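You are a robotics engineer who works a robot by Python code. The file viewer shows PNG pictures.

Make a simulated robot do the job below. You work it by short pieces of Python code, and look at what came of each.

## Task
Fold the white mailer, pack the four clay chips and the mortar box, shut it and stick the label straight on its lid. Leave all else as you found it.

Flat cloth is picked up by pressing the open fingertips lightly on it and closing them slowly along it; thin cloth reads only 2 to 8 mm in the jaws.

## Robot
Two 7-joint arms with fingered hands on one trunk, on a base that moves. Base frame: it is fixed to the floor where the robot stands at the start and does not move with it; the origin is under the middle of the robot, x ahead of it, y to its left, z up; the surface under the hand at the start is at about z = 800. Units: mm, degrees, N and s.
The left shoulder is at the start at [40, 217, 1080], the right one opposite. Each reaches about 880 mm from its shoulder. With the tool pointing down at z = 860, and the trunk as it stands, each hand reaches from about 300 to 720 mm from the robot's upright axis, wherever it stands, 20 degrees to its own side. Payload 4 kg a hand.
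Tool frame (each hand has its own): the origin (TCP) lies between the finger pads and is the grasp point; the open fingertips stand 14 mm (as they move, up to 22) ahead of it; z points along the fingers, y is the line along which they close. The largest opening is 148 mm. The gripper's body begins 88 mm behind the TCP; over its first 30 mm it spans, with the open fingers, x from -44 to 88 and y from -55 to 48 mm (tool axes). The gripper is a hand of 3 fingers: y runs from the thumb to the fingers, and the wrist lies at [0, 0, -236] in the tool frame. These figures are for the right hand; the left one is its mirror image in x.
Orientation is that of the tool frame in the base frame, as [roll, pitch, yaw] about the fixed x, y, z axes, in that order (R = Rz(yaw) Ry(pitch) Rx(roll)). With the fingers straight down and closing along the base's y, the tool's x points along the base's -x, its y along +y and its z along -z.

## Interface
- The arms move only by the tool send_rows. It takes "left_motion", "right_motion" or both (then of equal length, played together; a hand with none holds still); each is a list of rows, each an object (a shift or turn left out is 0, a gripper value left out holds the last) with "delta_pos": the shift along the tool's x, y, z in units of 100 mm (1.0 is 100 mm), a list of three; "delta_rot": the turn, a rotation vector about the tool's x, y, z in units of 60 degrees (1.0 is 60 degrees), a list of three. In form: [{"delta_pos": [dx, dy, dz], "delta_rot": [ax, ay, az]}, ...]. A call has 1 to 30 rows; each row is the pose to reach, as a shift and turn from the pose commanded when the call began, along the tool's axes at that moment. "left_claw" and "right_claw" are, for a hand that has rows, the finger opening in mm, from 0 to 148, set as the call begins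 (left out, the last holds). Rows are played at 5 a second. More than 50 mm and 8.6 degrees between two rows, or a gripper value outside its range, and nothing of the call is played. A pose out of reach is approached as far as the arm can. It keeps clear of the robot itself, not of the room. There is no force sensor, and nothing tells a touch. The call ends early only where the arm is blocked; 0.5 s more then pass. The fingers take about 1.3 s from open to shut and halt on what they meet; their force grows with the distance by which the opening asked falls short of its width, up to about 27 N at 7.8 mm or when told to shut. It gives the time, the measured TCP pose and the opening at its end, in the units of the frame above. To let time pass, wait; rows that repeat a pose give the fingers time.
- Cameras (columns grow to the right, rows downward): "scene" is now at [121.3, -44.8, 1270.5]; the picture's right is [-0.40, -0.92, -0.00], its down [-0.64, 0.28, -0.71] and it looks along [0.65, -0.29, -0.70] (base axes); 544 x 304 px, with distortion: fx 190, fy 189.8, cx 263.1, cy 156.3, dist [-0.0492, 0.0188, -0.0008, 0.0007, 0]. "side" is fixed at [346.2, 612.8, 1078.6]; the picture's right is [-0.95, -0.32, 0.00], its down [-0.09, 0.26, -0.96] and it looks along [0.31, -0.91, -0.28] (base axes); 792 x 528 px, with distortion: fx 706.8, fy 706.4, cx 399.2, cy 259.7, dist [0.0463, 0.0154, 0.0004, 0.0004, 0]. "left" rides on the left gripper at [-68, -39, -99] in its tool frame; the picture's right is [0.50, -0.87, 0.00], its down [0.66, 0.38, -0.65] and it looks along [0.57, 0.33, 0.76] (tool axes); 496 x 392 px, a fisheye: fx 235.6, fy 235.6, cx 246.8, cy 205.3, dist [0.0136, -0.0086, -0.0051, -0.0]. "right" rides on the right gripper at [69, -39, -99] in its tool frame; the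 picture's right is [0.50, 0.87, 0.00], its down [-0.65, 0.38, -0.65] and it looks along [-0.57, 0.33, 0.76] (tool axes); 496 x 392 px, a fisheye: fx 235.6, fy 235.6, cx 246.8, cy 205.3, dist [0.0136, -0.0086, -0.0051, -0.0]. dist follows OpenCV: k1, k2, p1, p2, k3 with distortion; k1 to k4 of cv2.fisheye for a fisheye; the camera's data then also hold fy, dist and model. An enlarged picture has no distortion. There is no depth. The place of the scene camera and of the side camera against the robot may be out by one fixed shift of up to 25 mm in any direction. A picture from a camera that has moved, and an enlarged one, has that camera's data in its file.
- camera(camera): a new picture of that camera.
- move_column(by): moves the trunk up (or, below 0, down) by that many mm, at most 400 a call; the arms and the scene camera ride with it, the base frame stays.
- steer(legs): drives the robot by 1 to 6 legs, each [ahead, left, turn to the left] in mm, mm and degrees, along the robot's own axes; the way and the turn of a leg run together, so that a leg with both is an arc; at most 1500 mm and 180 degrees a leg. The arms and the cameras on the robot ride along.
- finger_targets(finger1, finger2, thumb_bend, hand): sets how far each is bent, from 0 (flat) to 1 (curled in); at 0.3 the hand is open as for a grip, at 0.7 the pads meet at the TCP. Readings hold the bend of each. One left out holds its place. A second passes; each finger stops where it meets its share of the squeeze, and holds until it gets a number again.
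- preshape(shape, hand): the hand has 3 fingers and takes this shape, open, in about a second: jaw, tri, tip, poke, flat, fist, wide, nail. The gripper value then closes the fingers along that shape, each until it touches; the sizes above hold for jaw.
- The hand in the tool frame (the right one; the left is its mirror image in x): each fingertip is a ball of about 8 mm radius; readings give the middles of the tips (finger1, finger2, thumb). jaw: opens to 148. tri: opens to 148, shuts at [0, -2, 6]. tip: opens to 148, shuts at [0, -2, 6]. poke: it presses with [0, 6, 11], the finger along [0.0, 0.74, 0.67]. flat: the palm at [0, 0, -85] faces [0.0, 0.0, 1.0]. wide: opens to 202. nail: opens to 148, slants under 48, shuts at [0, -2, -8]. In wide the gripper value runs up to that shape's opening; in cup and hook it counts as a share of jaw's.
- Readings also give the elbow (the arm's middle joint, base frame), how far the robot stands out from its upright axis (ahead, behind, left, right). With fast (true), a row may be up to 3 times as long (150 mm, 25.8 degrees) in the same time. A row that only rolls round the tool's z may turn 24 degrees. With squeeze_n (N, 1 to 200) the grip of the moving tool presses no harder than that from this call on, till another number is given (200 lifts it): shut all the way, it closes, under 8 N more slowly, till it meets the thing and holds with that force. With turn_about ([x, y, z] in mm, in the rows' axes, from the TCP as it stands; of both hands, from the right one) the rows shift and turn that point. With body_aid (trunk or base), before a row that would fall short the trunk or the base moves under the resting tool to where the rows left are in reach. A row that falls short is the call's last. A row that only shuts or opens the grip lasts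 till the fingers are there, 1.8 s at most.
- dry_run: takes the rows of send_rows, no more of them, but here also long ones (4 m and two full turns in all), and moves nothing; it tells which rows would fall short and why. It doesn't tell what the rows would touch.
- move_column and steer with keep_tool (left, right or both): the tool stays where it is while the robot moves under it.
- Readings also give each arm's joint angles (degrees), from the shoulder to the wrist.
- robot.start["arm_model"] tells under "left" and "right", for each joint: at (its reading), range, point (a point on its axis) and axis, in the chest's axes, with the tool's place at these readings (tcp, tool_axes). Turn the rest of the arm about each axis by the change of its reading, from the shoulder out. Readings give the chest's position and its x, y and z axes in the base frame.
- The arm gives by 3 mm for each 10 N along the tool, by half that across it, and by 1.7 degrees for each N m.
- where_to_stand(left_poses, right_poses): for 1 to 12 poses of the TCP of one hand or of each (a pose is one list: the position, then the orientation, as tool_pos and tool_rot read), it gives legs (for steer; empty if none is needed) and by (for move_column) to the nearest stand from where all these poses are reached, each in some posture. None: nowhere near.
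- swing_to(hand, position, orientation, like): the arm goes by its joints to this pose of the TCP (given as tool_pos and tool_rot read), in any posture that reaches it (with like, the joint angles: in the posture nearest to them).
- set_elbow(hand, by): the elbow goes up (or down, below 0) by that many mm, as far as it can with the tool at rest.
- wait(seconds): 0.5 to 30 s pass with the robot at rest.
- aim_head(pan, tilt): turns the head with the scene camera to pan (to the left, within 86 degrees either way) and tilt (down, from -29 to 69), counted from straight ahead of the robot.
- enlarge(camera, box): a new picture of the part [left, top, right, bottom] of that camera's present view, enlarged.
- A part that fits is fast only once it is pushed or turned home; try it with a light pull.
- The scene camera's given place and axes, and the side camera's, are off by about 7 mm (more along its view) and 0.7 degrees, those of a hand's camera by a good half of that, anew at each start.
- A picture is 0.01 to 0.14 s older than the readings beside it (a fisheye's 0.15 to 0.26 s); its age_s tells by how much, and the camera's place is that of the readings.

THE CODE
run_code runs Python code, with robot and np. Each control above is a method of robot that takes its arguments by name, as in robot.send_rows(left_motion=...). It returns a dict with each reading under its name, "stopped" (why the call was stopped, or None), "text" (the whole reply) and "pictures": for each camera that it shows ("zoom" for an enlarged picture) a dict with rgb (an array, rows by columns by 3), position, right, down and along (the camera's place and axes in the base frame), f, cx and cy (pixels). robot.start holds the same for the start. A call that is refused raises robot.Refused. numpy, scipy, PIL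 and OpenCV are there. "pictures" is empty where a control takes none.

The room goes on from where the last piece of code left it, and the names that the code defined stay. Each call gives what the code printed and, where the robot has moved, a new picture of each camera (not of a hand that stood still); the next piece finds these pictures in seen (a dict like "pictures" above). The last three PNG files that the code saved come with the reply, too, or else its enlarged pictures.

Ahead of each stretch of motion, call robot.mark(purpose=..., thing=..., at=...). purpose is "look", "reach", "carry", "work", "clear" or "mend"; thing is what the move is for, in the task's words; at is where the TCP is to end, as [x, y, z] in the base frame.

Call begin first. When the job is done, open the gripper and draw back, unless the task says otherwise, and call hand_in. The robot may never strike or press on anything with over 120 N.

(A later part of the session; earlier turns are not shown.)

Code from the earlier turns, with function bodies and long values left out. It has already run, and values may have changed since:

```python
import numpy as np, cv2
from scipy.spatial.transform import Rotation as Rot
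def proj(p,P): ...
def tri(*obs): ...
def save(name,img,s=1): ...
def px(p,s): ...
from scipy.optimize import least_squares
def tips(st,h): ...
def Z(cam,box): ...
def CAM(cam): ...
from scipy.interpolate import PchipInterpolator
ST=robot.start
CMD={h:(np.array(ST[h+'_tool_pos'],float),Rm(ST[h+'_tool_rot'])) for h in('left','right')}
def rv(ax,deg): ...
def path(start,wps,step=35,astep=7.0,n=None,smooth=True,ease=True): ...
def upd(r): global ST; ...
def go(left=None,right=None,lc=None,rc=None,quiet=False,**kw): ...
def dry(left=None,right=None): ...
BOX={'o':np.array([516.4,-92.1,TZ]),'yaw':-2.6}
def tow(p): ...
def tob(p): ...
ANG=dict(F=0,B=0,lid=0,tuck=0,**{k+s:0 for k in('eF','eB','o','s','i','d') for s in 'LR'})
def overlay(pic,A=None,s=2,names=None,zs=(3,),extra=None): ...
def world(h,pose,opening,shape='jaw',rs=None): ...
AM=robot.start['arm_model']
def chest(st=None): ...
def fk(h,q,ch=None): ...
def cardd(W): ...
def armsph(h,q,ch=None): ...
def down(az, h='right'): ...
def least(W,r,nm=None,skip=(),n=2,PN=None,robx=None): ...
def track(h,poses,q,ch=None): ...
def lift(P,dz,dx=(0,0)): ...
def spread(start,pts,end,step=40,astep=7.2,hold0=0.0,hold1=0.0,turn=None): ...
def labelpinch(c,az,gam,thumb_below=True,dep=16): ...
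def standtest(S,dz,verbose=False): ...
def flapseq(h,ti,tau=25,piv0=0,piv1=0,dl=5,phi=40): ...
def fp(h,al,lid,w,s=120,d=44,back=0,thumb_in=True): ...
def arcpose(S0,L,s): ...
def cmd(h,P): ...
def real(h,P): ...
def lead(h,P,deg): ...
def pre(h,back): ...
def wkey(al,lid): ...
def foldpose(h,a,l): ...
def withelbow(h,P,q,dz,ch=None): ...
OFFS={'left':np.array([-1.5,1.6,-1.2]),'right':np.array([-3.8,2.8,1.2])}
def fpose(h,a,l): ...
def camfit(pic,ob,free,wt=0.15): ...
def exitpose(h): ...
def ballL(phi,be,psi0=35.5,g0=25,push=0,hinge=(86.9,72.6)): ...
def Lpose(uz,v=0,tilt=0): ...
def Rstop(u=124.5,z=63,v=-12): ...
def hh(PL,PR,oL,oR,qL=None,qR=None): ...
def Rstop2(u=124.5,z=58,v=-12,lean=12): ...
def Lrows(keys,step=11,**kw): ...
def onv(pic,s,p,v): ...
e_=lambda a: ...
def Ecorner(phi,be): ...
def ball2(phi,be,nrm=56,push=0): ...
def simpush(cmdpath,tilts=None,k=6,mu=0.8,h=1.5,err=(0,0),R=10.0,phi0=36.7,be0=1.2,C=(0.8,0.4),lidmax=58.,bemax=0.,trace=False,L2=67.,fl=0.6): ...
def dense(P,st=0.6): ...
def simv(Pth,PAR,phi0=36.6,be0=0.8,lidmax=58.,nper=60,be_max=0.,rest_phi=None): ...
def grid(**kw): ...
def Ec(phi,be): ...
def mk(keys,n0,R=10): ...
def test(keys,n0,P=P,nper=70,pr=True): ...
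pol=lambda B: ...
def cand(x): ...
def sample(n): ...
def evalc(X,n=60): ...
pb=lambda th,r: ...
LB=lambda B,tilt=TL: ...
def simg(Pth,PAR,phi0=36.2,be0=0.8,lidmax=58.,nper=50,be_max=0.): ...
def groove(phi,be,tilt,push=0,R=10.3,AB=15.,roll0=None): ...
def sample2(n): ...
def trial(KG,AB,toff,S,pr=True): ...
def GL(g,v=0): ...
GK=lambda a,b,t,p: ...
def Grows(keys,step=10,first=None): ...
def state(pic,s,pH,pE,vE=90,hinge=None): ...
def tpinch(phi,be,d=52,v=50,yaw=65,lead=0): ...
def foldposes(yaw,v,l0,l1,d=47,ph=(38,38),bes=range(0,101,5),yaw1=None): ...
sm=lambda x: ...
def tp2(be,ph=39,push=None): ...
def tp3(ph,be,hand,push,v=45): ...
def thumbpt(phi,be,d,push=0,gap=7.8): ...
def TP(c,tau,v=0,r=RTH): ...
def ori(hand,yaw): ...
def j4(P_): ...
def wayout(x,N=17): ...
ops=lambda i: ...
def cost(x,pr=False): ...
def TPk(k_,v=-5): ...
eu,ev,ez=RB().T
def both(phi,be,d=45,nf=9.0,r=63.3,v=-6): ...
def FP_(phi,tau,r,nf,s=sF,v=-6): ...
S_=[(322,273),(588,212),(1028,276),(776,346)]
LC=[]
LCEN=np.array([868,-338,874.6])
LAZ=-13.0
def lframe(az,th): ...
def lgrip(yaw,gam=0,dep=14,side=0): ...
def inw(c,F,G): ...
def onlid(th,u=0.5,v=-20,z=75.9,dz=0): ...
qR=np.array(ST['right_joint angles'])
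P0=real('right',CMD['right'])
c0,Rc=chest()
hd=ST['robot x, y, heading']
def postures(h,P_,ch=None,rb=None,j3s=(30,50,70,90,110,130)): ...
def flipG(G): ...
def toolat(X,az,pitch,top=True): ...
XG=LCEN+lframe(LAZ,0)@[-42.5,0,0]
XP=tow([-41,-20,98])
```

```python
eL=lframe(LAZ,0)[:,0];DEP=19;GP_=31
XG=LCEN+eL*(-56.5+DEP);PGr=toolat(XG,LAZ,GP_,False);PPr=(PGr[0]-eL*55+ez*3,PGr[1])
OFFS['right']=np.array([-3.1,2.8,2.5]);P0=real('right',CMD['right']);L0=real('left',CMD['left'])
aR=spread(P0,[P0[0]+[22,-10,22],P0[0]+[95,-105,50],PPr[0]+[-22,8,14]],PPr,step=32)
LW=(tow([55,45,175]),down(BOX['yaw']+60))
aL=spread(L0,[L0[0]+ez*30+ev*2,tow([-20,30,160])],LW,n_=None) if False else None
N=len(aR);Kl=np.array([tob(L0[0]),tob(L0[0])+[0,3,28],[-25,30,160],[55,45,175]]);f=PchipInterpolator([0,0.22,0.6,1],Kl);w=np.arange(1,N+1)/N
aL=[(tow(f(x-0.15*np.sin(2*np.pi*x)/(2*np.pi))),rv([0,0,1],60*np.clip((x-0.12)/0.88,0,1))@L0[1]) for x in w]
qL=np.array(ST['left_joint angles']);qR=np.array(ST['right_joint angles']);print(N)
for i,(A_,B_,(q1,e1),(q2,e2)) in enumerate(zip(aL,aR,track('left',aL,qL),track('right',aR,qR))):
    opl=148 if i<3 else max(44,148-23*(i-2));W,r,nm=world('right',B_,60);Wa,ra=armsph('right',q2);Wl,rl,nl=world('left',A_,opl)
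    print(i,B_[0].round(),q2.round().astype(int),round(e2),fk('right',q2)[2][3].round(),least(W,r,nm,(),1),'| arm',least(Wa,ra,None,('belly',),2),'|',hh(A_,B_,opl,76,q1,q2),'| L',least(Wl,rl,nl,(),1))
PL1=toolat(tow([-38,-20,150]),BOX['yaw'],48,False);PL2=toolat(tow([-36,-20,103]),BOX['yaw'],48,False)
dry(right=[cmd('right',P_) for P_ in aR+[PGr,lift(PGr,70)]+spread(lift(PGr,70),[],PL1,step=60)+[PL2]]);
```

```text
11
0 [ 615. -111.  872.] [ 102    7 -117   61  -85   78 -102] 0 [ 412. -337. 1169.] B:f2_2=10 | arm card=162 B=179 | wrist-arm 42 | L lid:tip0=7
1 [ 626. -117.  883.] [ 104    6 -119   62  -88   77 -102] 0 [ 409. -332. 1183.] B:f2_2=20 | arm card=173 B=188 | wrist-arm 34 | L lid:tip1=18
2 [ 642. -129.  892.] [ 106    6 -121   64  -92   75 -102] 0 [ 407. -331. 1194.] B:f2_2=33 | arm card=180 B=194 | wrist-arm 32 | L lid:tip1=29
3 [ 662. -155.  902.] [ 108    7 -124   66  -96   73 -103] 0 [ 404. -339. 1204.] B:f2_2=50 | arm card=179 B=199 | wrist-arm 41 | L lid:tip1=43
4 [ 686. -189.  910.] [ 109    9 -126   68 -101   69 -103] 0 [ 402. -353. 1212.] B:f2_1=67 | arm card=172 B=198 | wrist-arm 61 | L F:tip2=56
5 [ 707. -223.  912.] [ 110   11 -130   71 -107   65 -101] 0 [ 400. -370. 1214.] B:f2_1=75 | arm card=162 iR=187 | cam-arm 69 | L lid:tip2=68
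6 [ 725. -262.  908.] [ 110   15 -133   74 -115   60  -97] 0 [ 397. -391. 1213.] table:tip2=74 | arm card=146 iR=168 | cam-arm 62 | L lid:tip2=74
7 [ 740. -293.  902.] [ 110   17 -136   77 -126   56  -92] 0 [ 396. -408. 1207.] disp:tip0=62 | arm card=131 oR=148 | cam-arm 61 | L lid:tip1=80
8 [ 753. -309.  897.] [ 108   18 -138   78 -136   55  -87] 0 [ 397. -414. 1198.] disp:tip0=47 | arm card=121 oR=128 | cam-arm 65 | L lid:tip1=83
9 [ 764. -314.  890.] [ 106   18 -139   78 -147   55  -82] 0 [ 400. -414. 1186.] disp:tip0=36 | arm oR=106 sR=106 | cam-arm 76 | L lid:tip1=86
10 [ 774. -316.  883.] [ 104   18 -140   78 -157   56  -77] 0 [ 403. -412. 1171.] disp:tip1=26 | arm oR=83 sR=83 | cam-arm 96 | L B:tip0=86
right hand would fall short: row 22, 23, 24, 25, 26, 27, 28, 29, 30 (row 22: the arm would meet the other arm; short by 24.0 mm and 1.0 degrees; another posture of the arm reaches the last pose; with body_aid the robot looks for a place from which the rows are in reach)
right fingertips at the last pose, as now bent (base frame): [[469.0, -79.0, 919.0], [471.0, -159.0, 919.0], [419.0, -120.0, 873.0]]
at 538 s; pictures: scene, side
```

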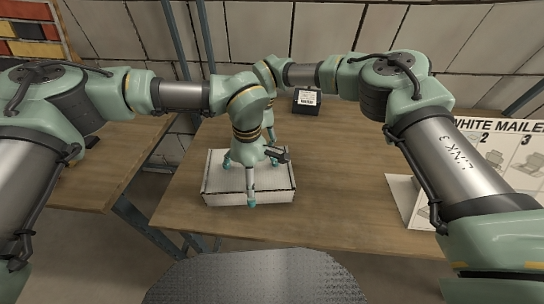

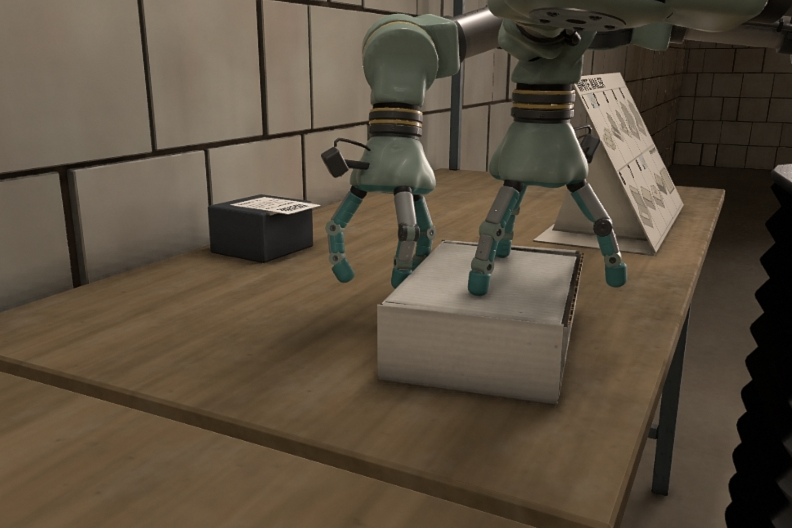

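```python
Kl=np.array([tob(L0[0]),tob(L0[0])+[0,8,28],[-20,55,158],[40,95,180]]);f=PchipInterpolator([0,0.22,0.6,1],Kl)
aL=[(tow(f(x-0.15*np.sin(2*np.pi*x)/(2*np.pi))),rv([0,0,1],60*np.clip((x-0.12)/0.88,0,1))@L0[1]) for x in w];LW=aL[-1]
QL=track('left',aL,qL);QR=track('right',aR,qR);print([hh(A_,B_,148,76,a[0],b[0]) for A_,B_,a,b in zip(aL,aR,QL,QR)],QL[-1][0].round())
cr=spread(lift(PGr,70),[],PL1,step=45)+[PL2];print([hh(LW,B_,148,2,QL[-1][0],b[0]) for B_,b in zip(cr,track('right',cr,QR[-1][0]))])
W,r,nm=world('left',LW,148);print(least(W,r,nm,(),2))
rr=dry(left=[cmd('left',P_) for P_ in aL],right=[cmd('right',P_) for P_ in aR+[PGr,lift(PGr,70)]+cr]);assert 'every row is in reach' in rr['text']
robot.mark(purpose='reach',thing='label',at=PPr[0].round().tolist())
go(left=[cmd('left',P_) for P_ in aL],right=[cmd('right',P_) for P_ in aR],rc=80);print(ST['right_elbow'])
zs=Z('side',[360,200,630,420]);save('a.png',overlay(zs,s=1,names=['oL'],zs=(0,)),1.5)
zl=Z('side',[220,130,420,270]);save('b.png',overlay(zl,s=1,names=['x'],extra=list(tips(ST,'right'))),1.5)
pr=CAM('right');save('c.png',overlay(pr,s=2,names=['x'],extra=LC+list(tips(ST,'right'))))
```

```text
['wrist-arm 43', 'wrist-arm 36', 'wrist-arm 36', 'wrist-arm 46', 'wrist-arm 70', 'cam-arm 77', 'cam-arm 76', 'cam-arm 89', 'cam-arm 103', 'cam-arm 120', 'cam-arm 142'] [ 106.   22.  -96.   86. -112.  111.  -95.]
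['cam-arm 136', 'cam-arm 130', 'cam-arm 123', 'cam-arm 117', 'cam-arm 111', 'cam-arm 105', 'cam-arm 100', 'cam-wrist 96', 'cam-wrist 93', 'cam-wrist 92', 'f2_2-cam 79', 'f2_2-cam 58', 'f2_2-cam 39', 'f2_2-cam 23', 'f2_2-cam 15', 'f2_2-cam 17', 'f2_2-cam 22', 'f2_2-cam 32', 'f2_2-f0_0 36', 'f2_2-f0_1 26', 'f2_2-f0_1 19', 'f2_2-f0_1 17', 'f2_2-f0_1 18', 'tip2-f0_2 21', 'tip2-f0_2 25', 'tip2-f0_1 36']
lid:tip2=91 oL:tip1=98
every row is in reach
left fingertips at the last pose, as now bent (base frame): [[604.0, 1.0, 972.0], [482.0, 68.0, 971.0], [485.0, -73.0, 972.0]]
right fingertips at the last pose, as now bent (base frame): [[469.0, -79.0, 919.0], [471.0, -159.0, 919.0], [419.0, -120.0, 873.0]]
t 540.9
left pos [523.8  -1.2 978.4] err [-2.2  1.8 -0.8] aerr 0.3 open 146.6 q [106.0, 23.4, -95.7, 87.5, -111.8, 111.1, -93.6] 
   tips(box) [[120.0, 96.3, 173.8], [-1.6, 166.7, 173.1], [-1.7, 24.7, 173.3]]
right pos [ 773.3 -314.9  882.4] err [-3.9  4.2  2.1] aerr 0.7 open 79.8 q [101.5, 21.0, -133.6, 79.3, -161.0, 60.3, -82.7] 
   tips(box) [[308.2, -188.1, 100.9], [287.0, -269.3, 100.2], [261.5, -218.8, 38.8]]
[400.2, -430.8, 1159.8]
at 541 s; pictures: scene, right, left, side, a.png, b.png, c.png
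```

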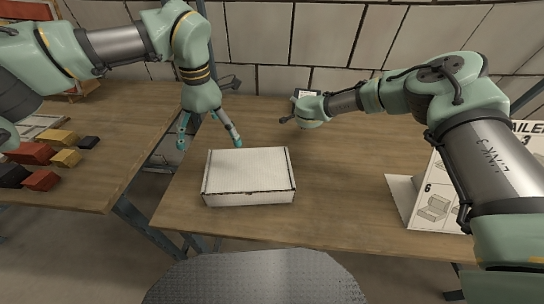

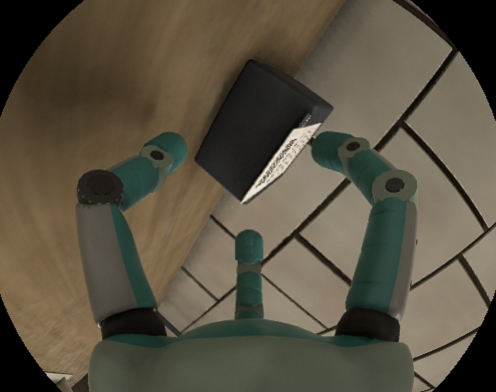

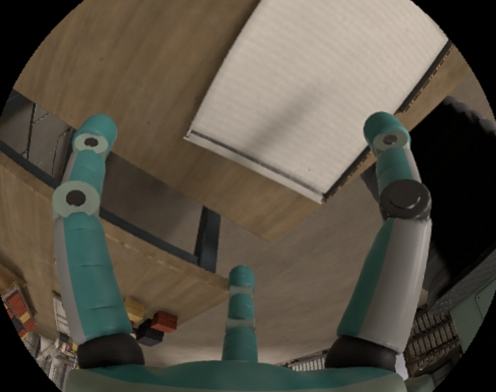

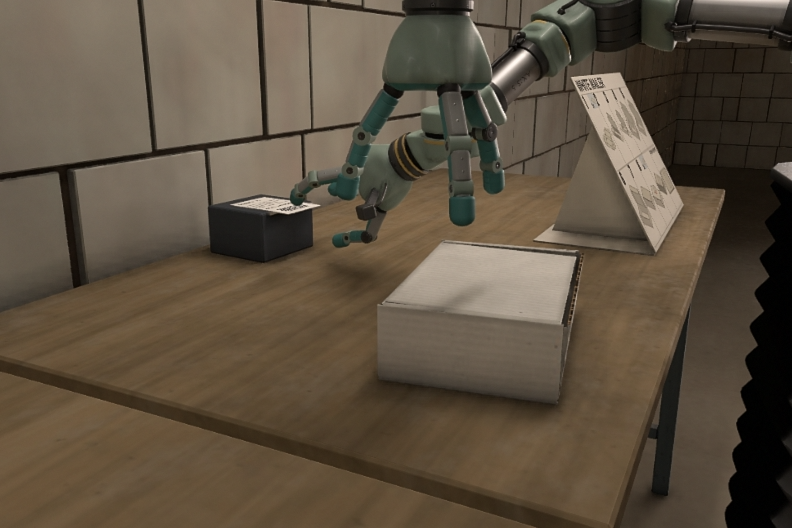

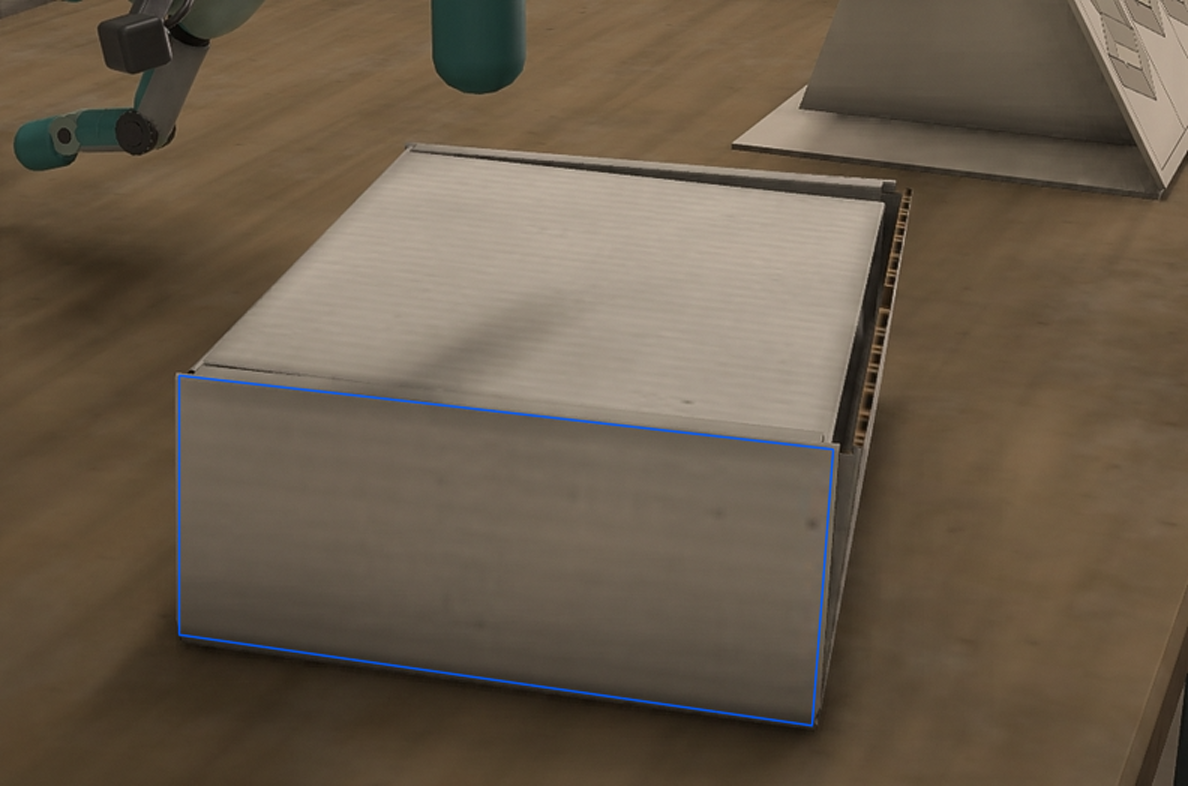

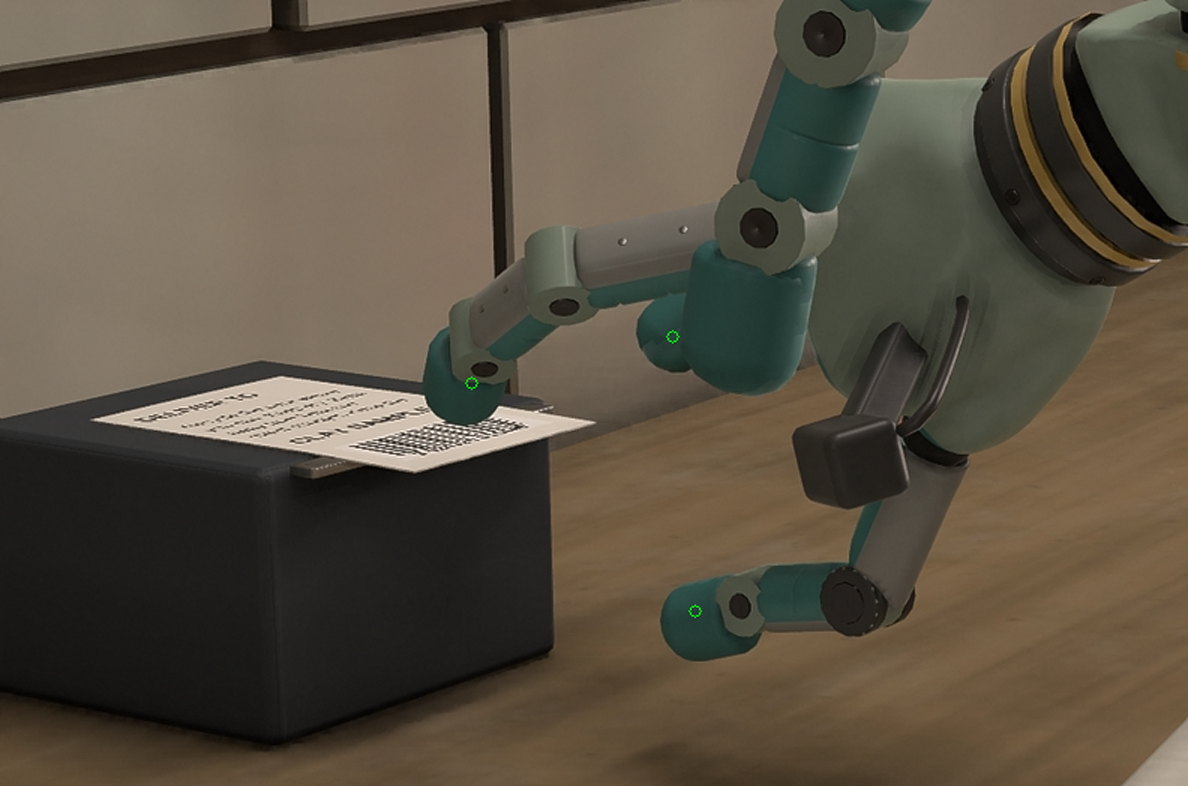

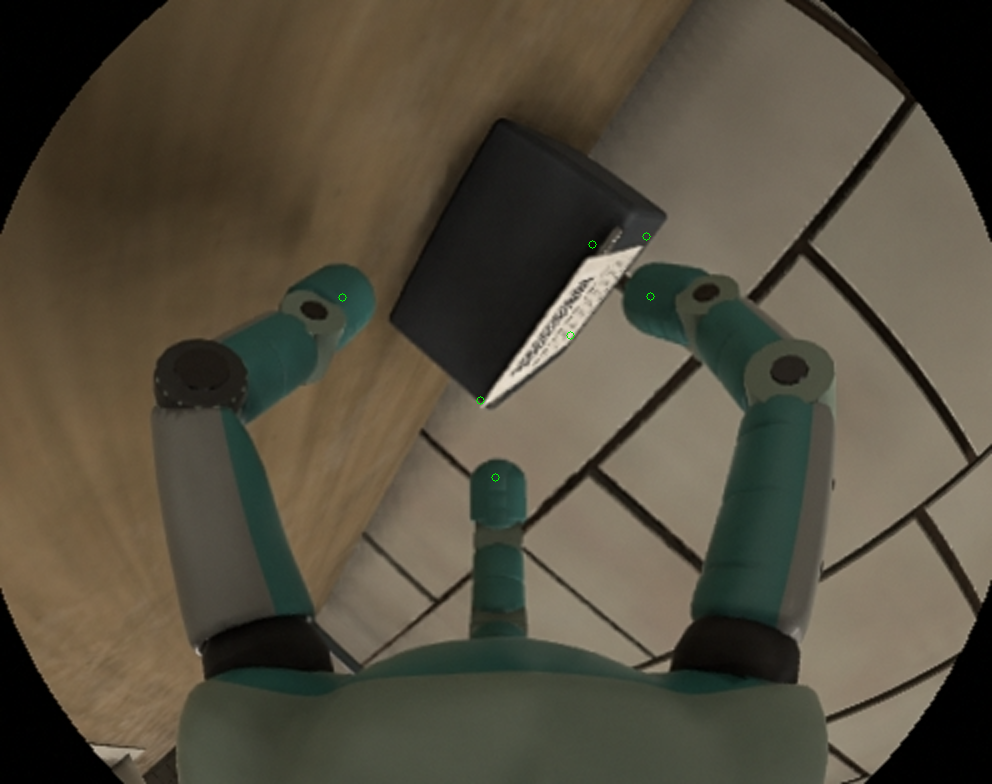

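```python
zr=Z('right',[225,105,345,225]);save('a.png',zr,2)
print(zr['rgb'].shape)
zl0=Z('side',[200,170,330,270]);save('b.png',zl0,1.5)
```

```text
(496, 496, 3)
at 541 s; pictures: a.png, b.png
```

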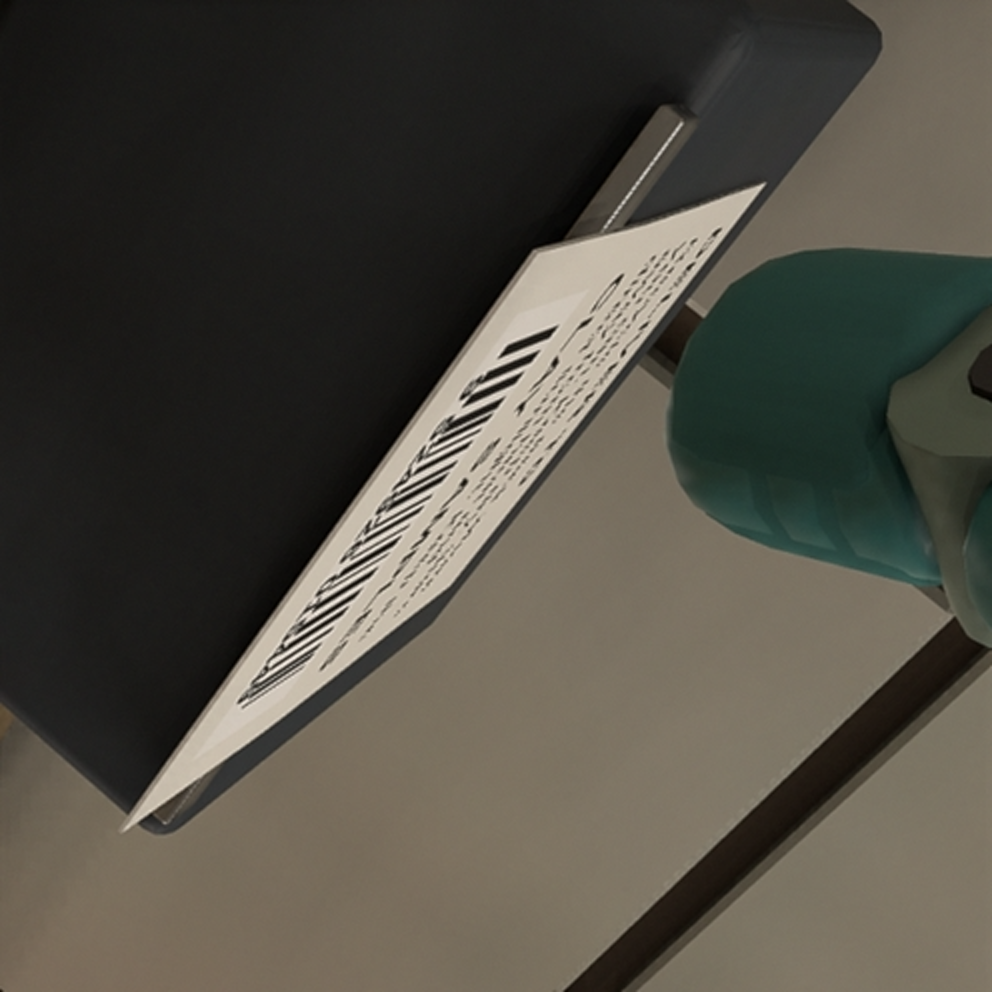

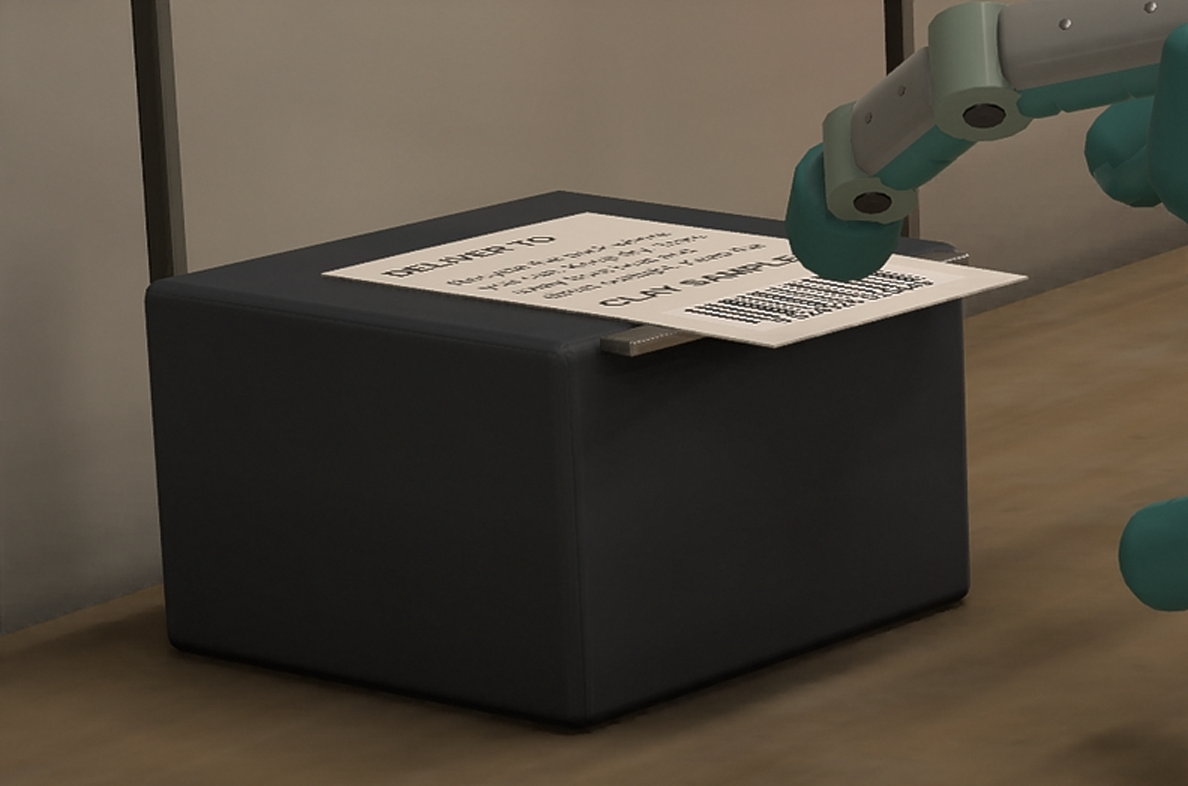

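```python
R_=[(766,182),(452,585),(122,832),(534,249)];LC2=[]
for a,b in zip(S_,R_):
    X,res=tri((zl0,*px(a,1.5)),(zr,*px(b,2)));LC2.append(X);print(X.round(1),np.round(res,1))
LC2=np.array(LC2);ax=(LC2[0]+LC2[1]-LC2[2]-LC2[3])/2;print(LC2.mean(0),np.linalg.norm(ax),np.degrees(np.arctan2(ax[1],ax[0])),np.linalg.norm(LC2[3]-LC2[2]),np.linalg.norm(LC2[0]-LC2[1]))
print('plate',tri((zl0,*px((632,343),1.5)),(zr,*px((684,120),2))))
# hand camera alone, label 113 x 75.5 lying level
LU=np.array([[56.5,37.8,0],[56.5,-37.8,0],[-56.5,-37.8,0],[-56.5,37.8,0]])
so=least_squares(lambda x:(proj(zr,x[:3]+LU@lframe(x[3],0).T)-np.array([px(b,2) for b in R_])).ravel(),[*LCEN,LAZ]);print(so.x.round(1),so.fun.round(1))
```

```text
[ 935.4 -319.   875.1] [1.6 1.6]
[ 917.7 -392.2  875.4] [1.8 1.8]
[ 807.4 -367.3  874.5] [1.4 1.4]
[ 824.5 -293.6  874. ] [1.3 1.3]
[ 871.3 -343.   874.7] 113.46799132406598 -12.80669831175272 75.71653499810003 75.37713340877019
plate (array([ 850.8, -287.3,  874.1]), [1.5103066451076717, 1.51030664510786])
[ 869.8 -342.5  876.1  -12.9] [-1.8 -2.3 -2.8 -1.8 -0.1  0.6  2.6  1.8]
at 541 s; pictures: none, as the robot has not moved
```

```python
LCEN=np.array([870.5,-342.5,874.7]);LAZ=-12.9;eL=lframe(LAZ,0)[:,0];P0=real('right',CMD['right'])
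OFFS['right']=np.array([-4.0,4.0,2.3]);P0=real('right',CMD['right'])
XG=LCEN+eL*(-56.5+18.5);PGr=toolat(XG,LAZ,GP_,False)
rowsR=path(P0,[(PGr[0]-eL*18+ez*2.5,PGr[1]),PGr],step=16)
for P_ in rowsR[-3:]:
    for op in (44,2): W,r,nm=world('right',P_,op);print(op,least(W,r,nm,(),1),(W[np.array(nm)=='tip2'][0]-XG).round(1),(W[np.array(nm)=='tip0'][0]-XG).round(1))
robot.mark(purpose='reach',thing='label',at=PGr[0].round().tolist())
go(right=[cmd('right',P_) for P_ in rowsR],rc=40);print(tips(ST,'right').round(1))
zl=Z('side',[235,165,345,245]);save('b.png',overlay(zl,s=1,names=['x'],extra=list(tips(ST,'right'))),1.5)
zr=Z('right',[170,110,350,290]);save('a.png',zr,2)
```

```text
44 disp:tip0=9 [-34.9   8.2 -21. ] [-6.5 28.3 17.5]
2 disp:tip2=-4 [-24.3   5.8  -3. ] [-15.8  11.8   8.5]
44 disp:tip0=8 [-22.3   4.9 -22. ] [ 6.1 25.1 16.6]
2 disp:tip2=-7 [-11.8   2.5  -4. ] [-3.2  8.6  7.6]
44 disp:tip0=7 [-13.8   3.2 -23.6] [14.6 23.3 15. ]
2 disp:tip2=-5 [-3.3  0.7 -5.6] [5.3 6.8 6. ]
t 542.5
right pos [ 829.8 -334.7  880. ] err [-3.9  2.5  2.4] aerr 0.5 open 39.4 q [96.1, 17.7, -130.9, 59.1, -150.0, 47.2, -91.5] 
   tips(box) [[354.2, -225.2, 89.8], [343.4, -271.5, 89.6], [327.7, -242.4, 53.7]]
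[[ 847.  -314.4  889. ]
 [ 837.4 -361.   888.8]
 [ 820.9 -332.2  852.9]]
at 542 s; pictures: scene, right, side, b.png, a.png
```

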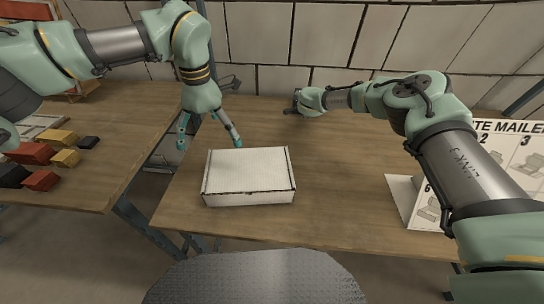

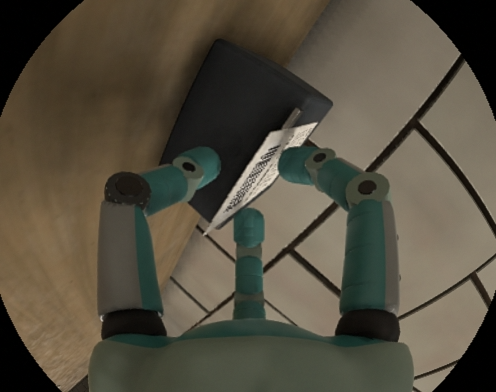

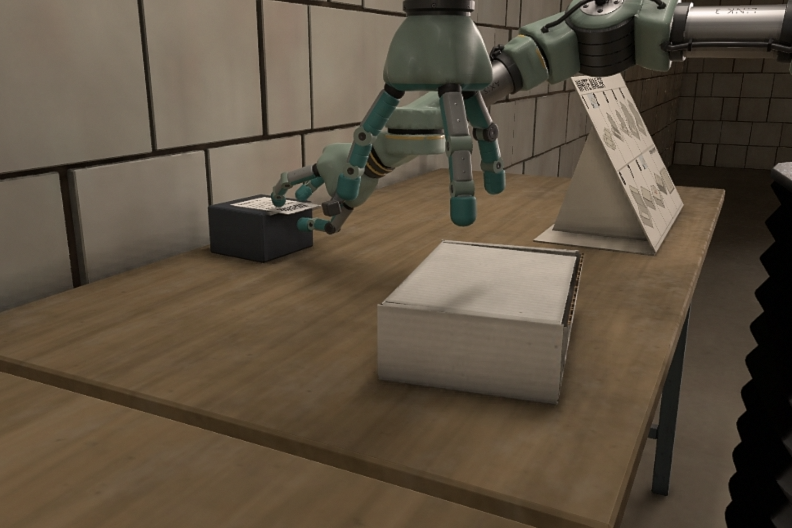

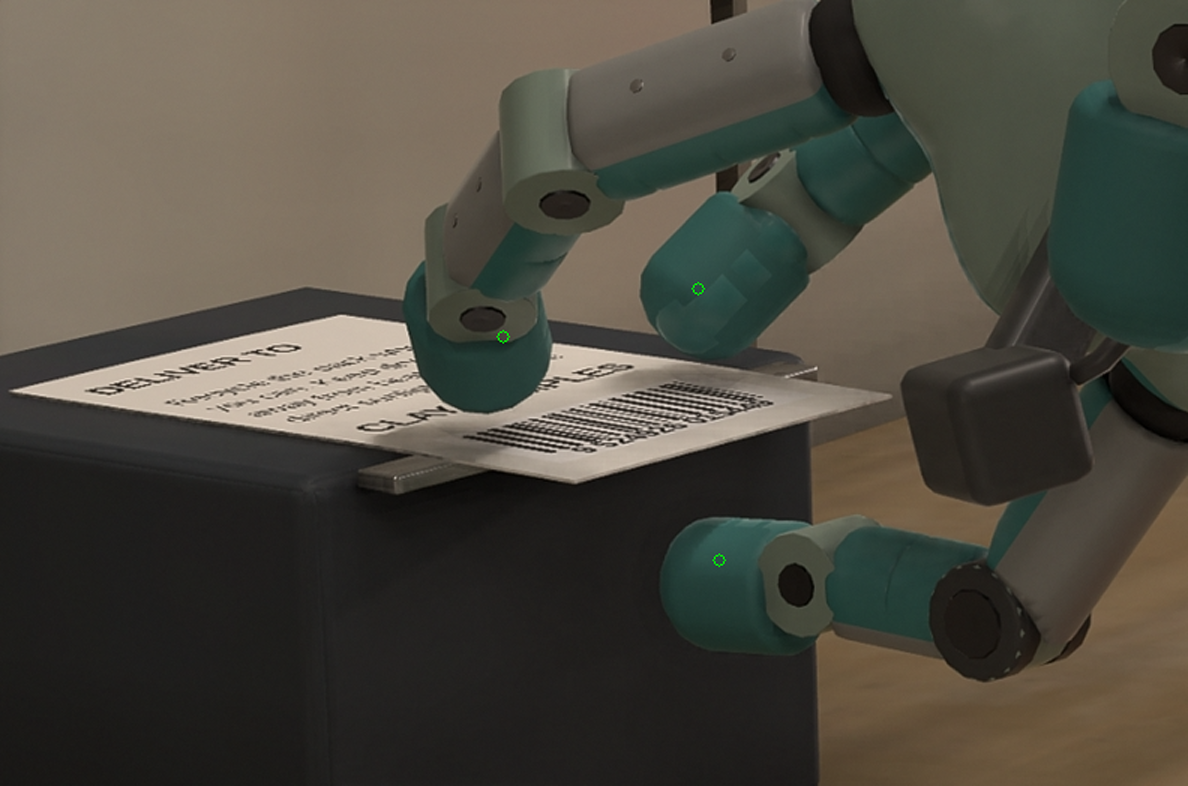

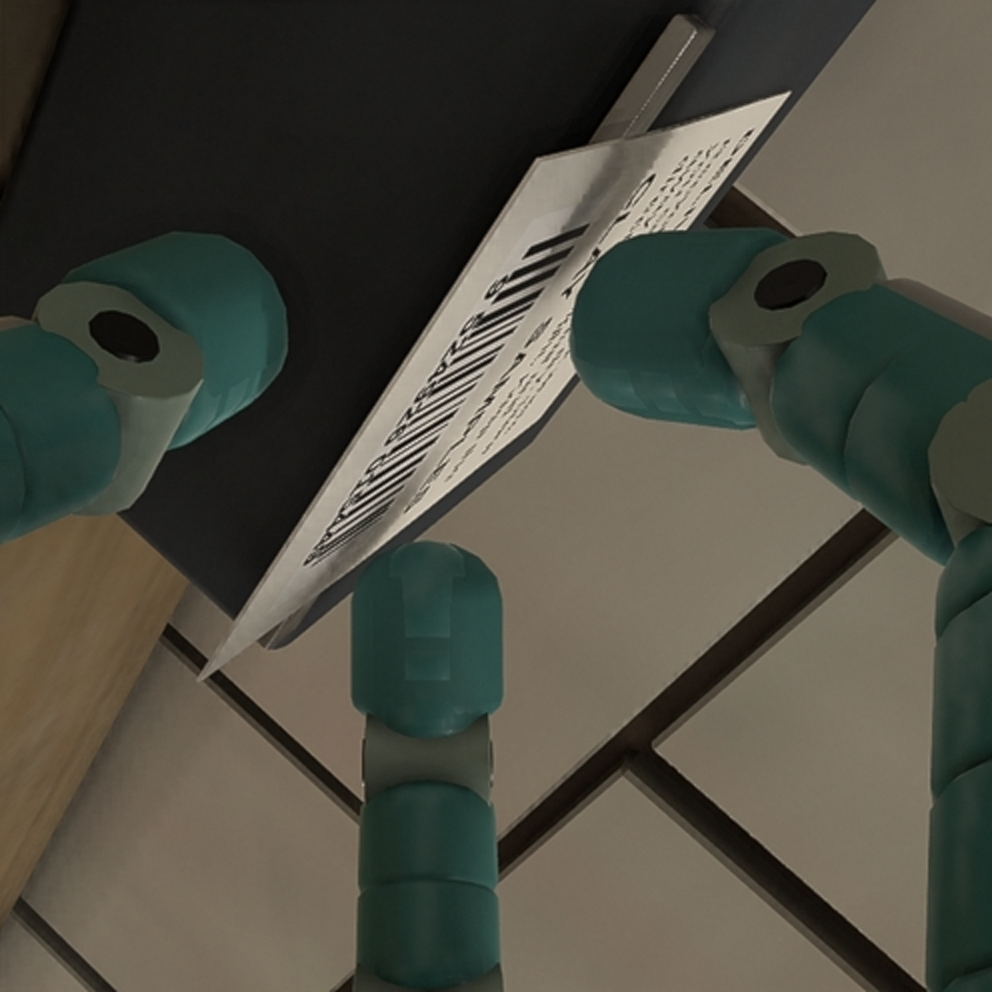

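```python
go(right=[CMD['right']],rc=0,squeeze_n=14);print(ST['right_fingertips'])
if ST['right_opening']>9: upd(robot.wait(seconds=0.7));print(ST['right_opening'],ST['right_fingertips'])
zl=Z('side',[235,165,345,245]);save('b.png',overlay(zl,s=1,names=['x'],extra=list(tips(ST,'right'))),1.5)
zr=Z('right',[170,110,350,290]);save('a.png',zr,2)
```

```text
t 544.3
right pos [ 830.  -336.7  882.1] err [-3.7  0.5  4.5] aerr 0.5 open 5.2 q [96.2, 17.8, -131.0, 59.2, -150.3, 47.4, -91.4] 
   tips(box) [[348.3, -237.3, 85.7], [344.9, -257.8, 85.7], [336.0, -247.1, 69.5]]
[[12.4, 6.8, 6.2], [-8.3, 7.9, 7.7], [-0.3, -11.9, 6.3]]
at 544 s; pictures: scene, right, side, b.png, a.png
```

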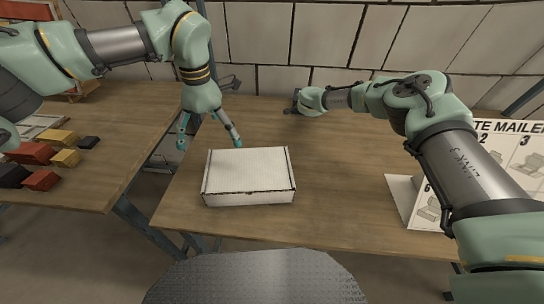

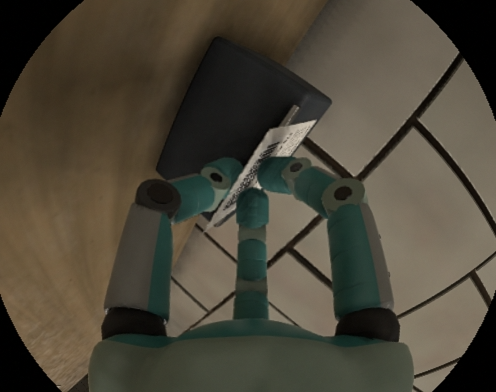

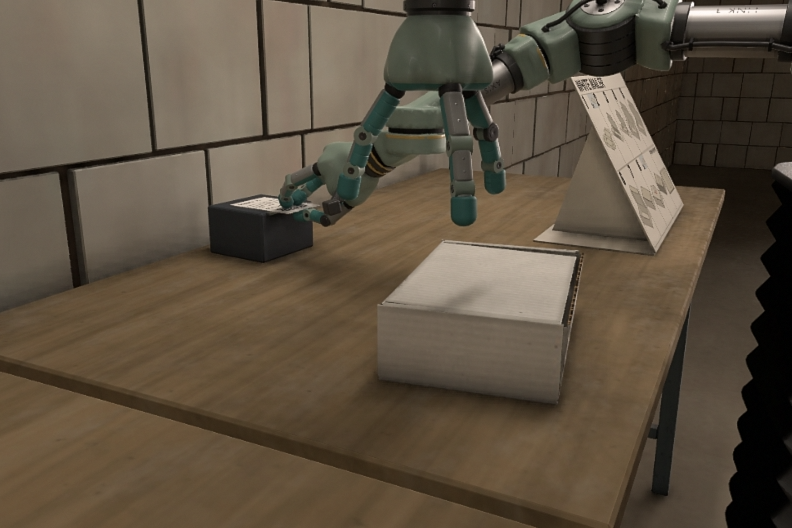

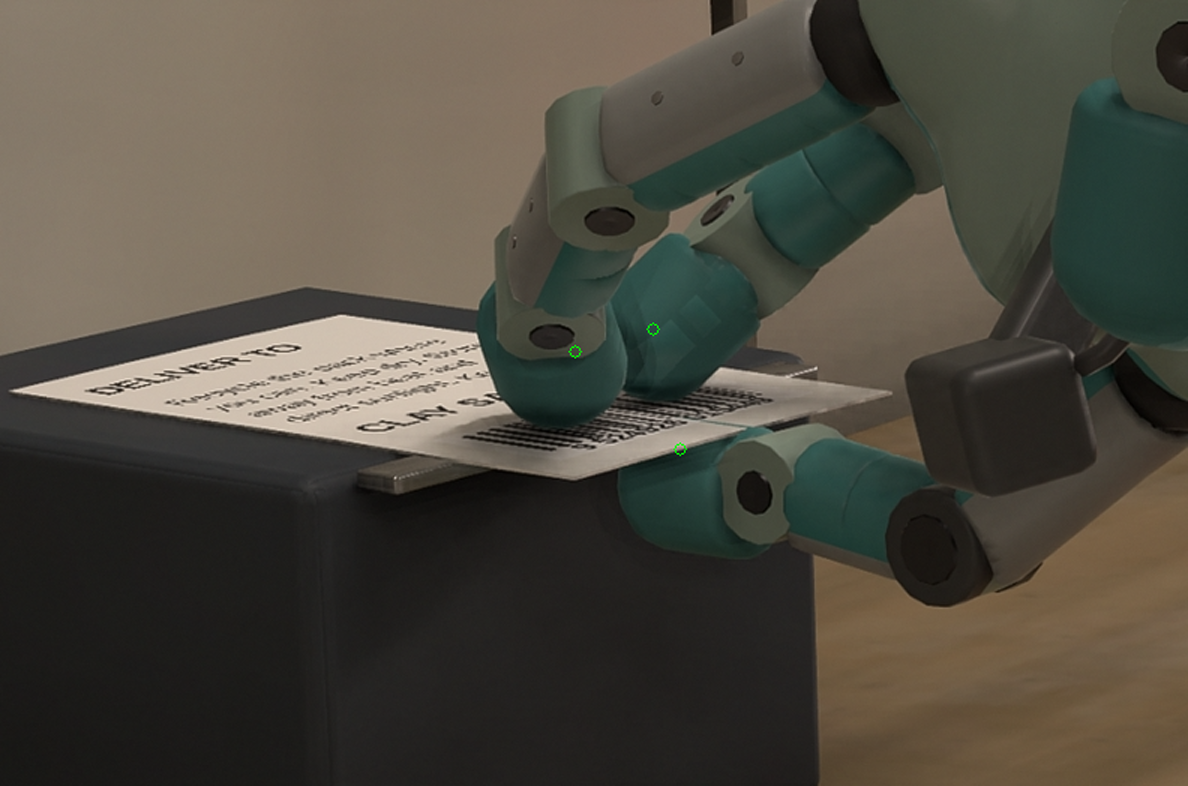

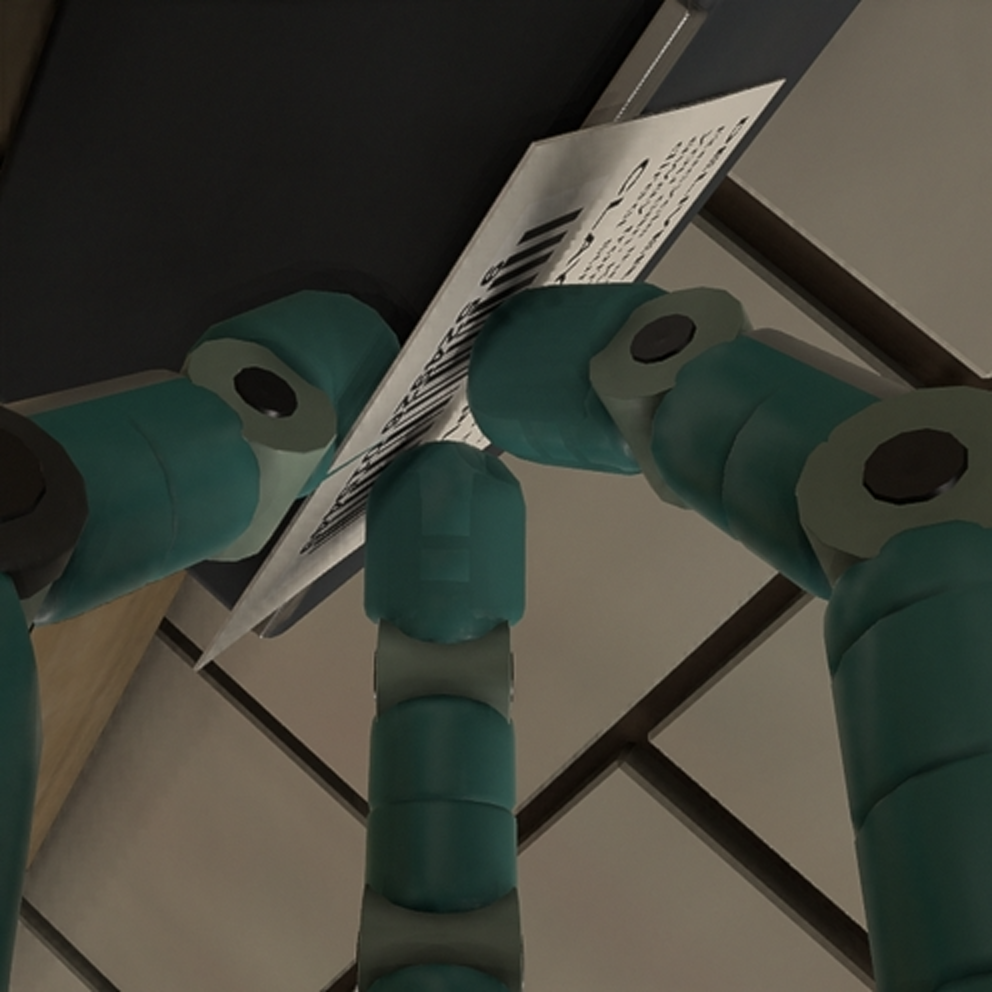

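```python
C_0=CMD['right']
rowsR=[(C_0[0]+ez*a-eL*b,C_0[1]) for a,b in ((3,0),(9,0.5),(19,2),(33,6),(49,14),(63,25),(72,36))]
robot.mark(purpose='carry',thing='label',at=(rowsR[-1][0]+OFFS['right']).round().tolist())
go(right=rowsR);print(ST['right_fingertips'],ST['right_elbow'])
zl=Z('side',[200,120,400,270]);save('b.png',zl,1.5)
zr=CAM('right');save('a.png',zr,2)
```

```text
t 546.3
right pos [ 794.4 -328.6  953.4] err [-4.2  0.5  3.8] aerr 0.5 open 3.8 q [107.8, 21.7, -132.5, 75.7, -149.7, 56.2, -92.4] 
   tips(box) [[306.6, -232.9, 155.0], [306.0, -243.7, 154.2], [302.1, -238.2, 144.4]]
[[6.3, 2.6, 2.9], [-4.3, 3.1, 5.1], [0.0, -8.0, 5.7]] [390.2, -436.0, 1197.1]
at 546 s; pictures: scene, right, side, b.png, a.png
```

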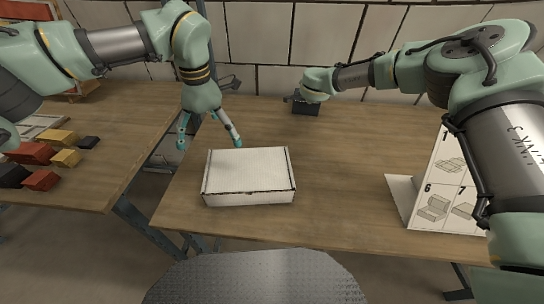

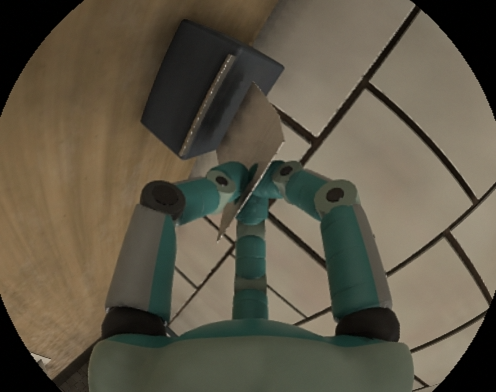

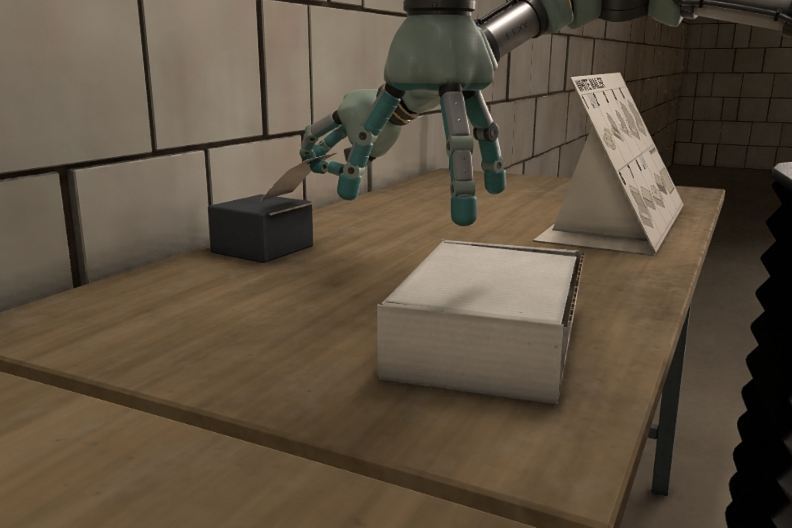

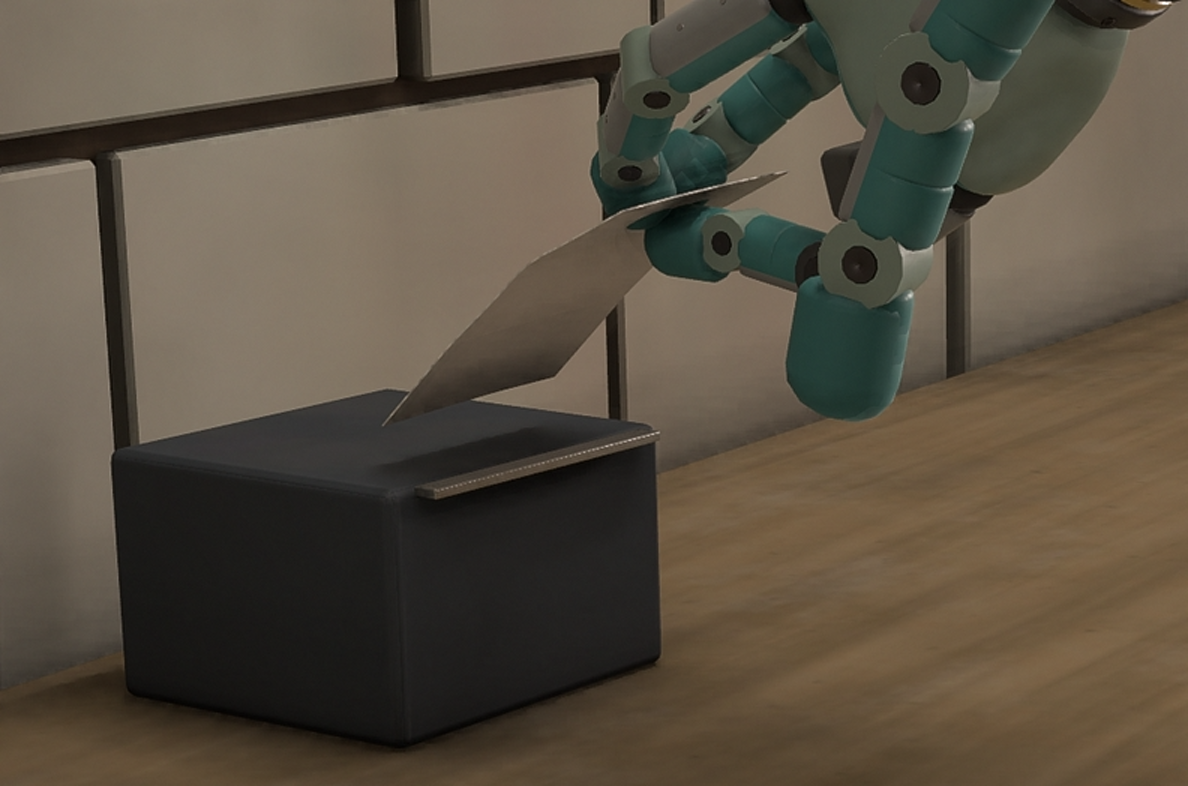

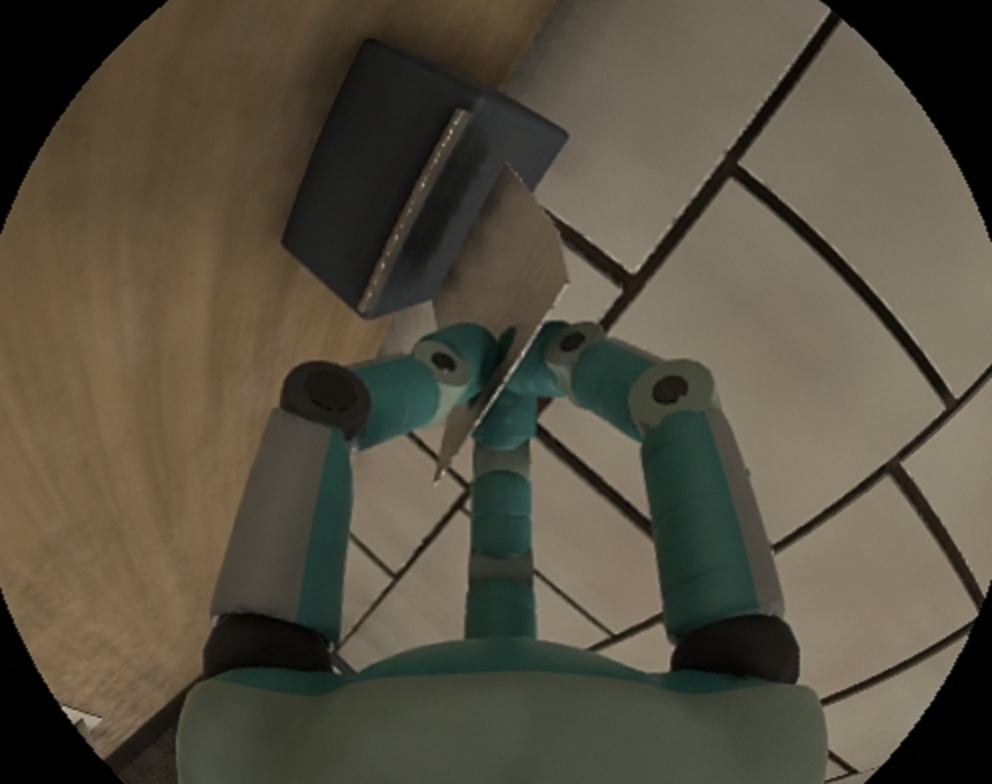

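```python
zl=Z('side',[250,135,345,210]);zr=Z('right',[195,70,315,250]);save('a.png',zl,1.5);save('b.png',zr,2)
```

```text
at 546 s; pictures: a.png, b.png
```

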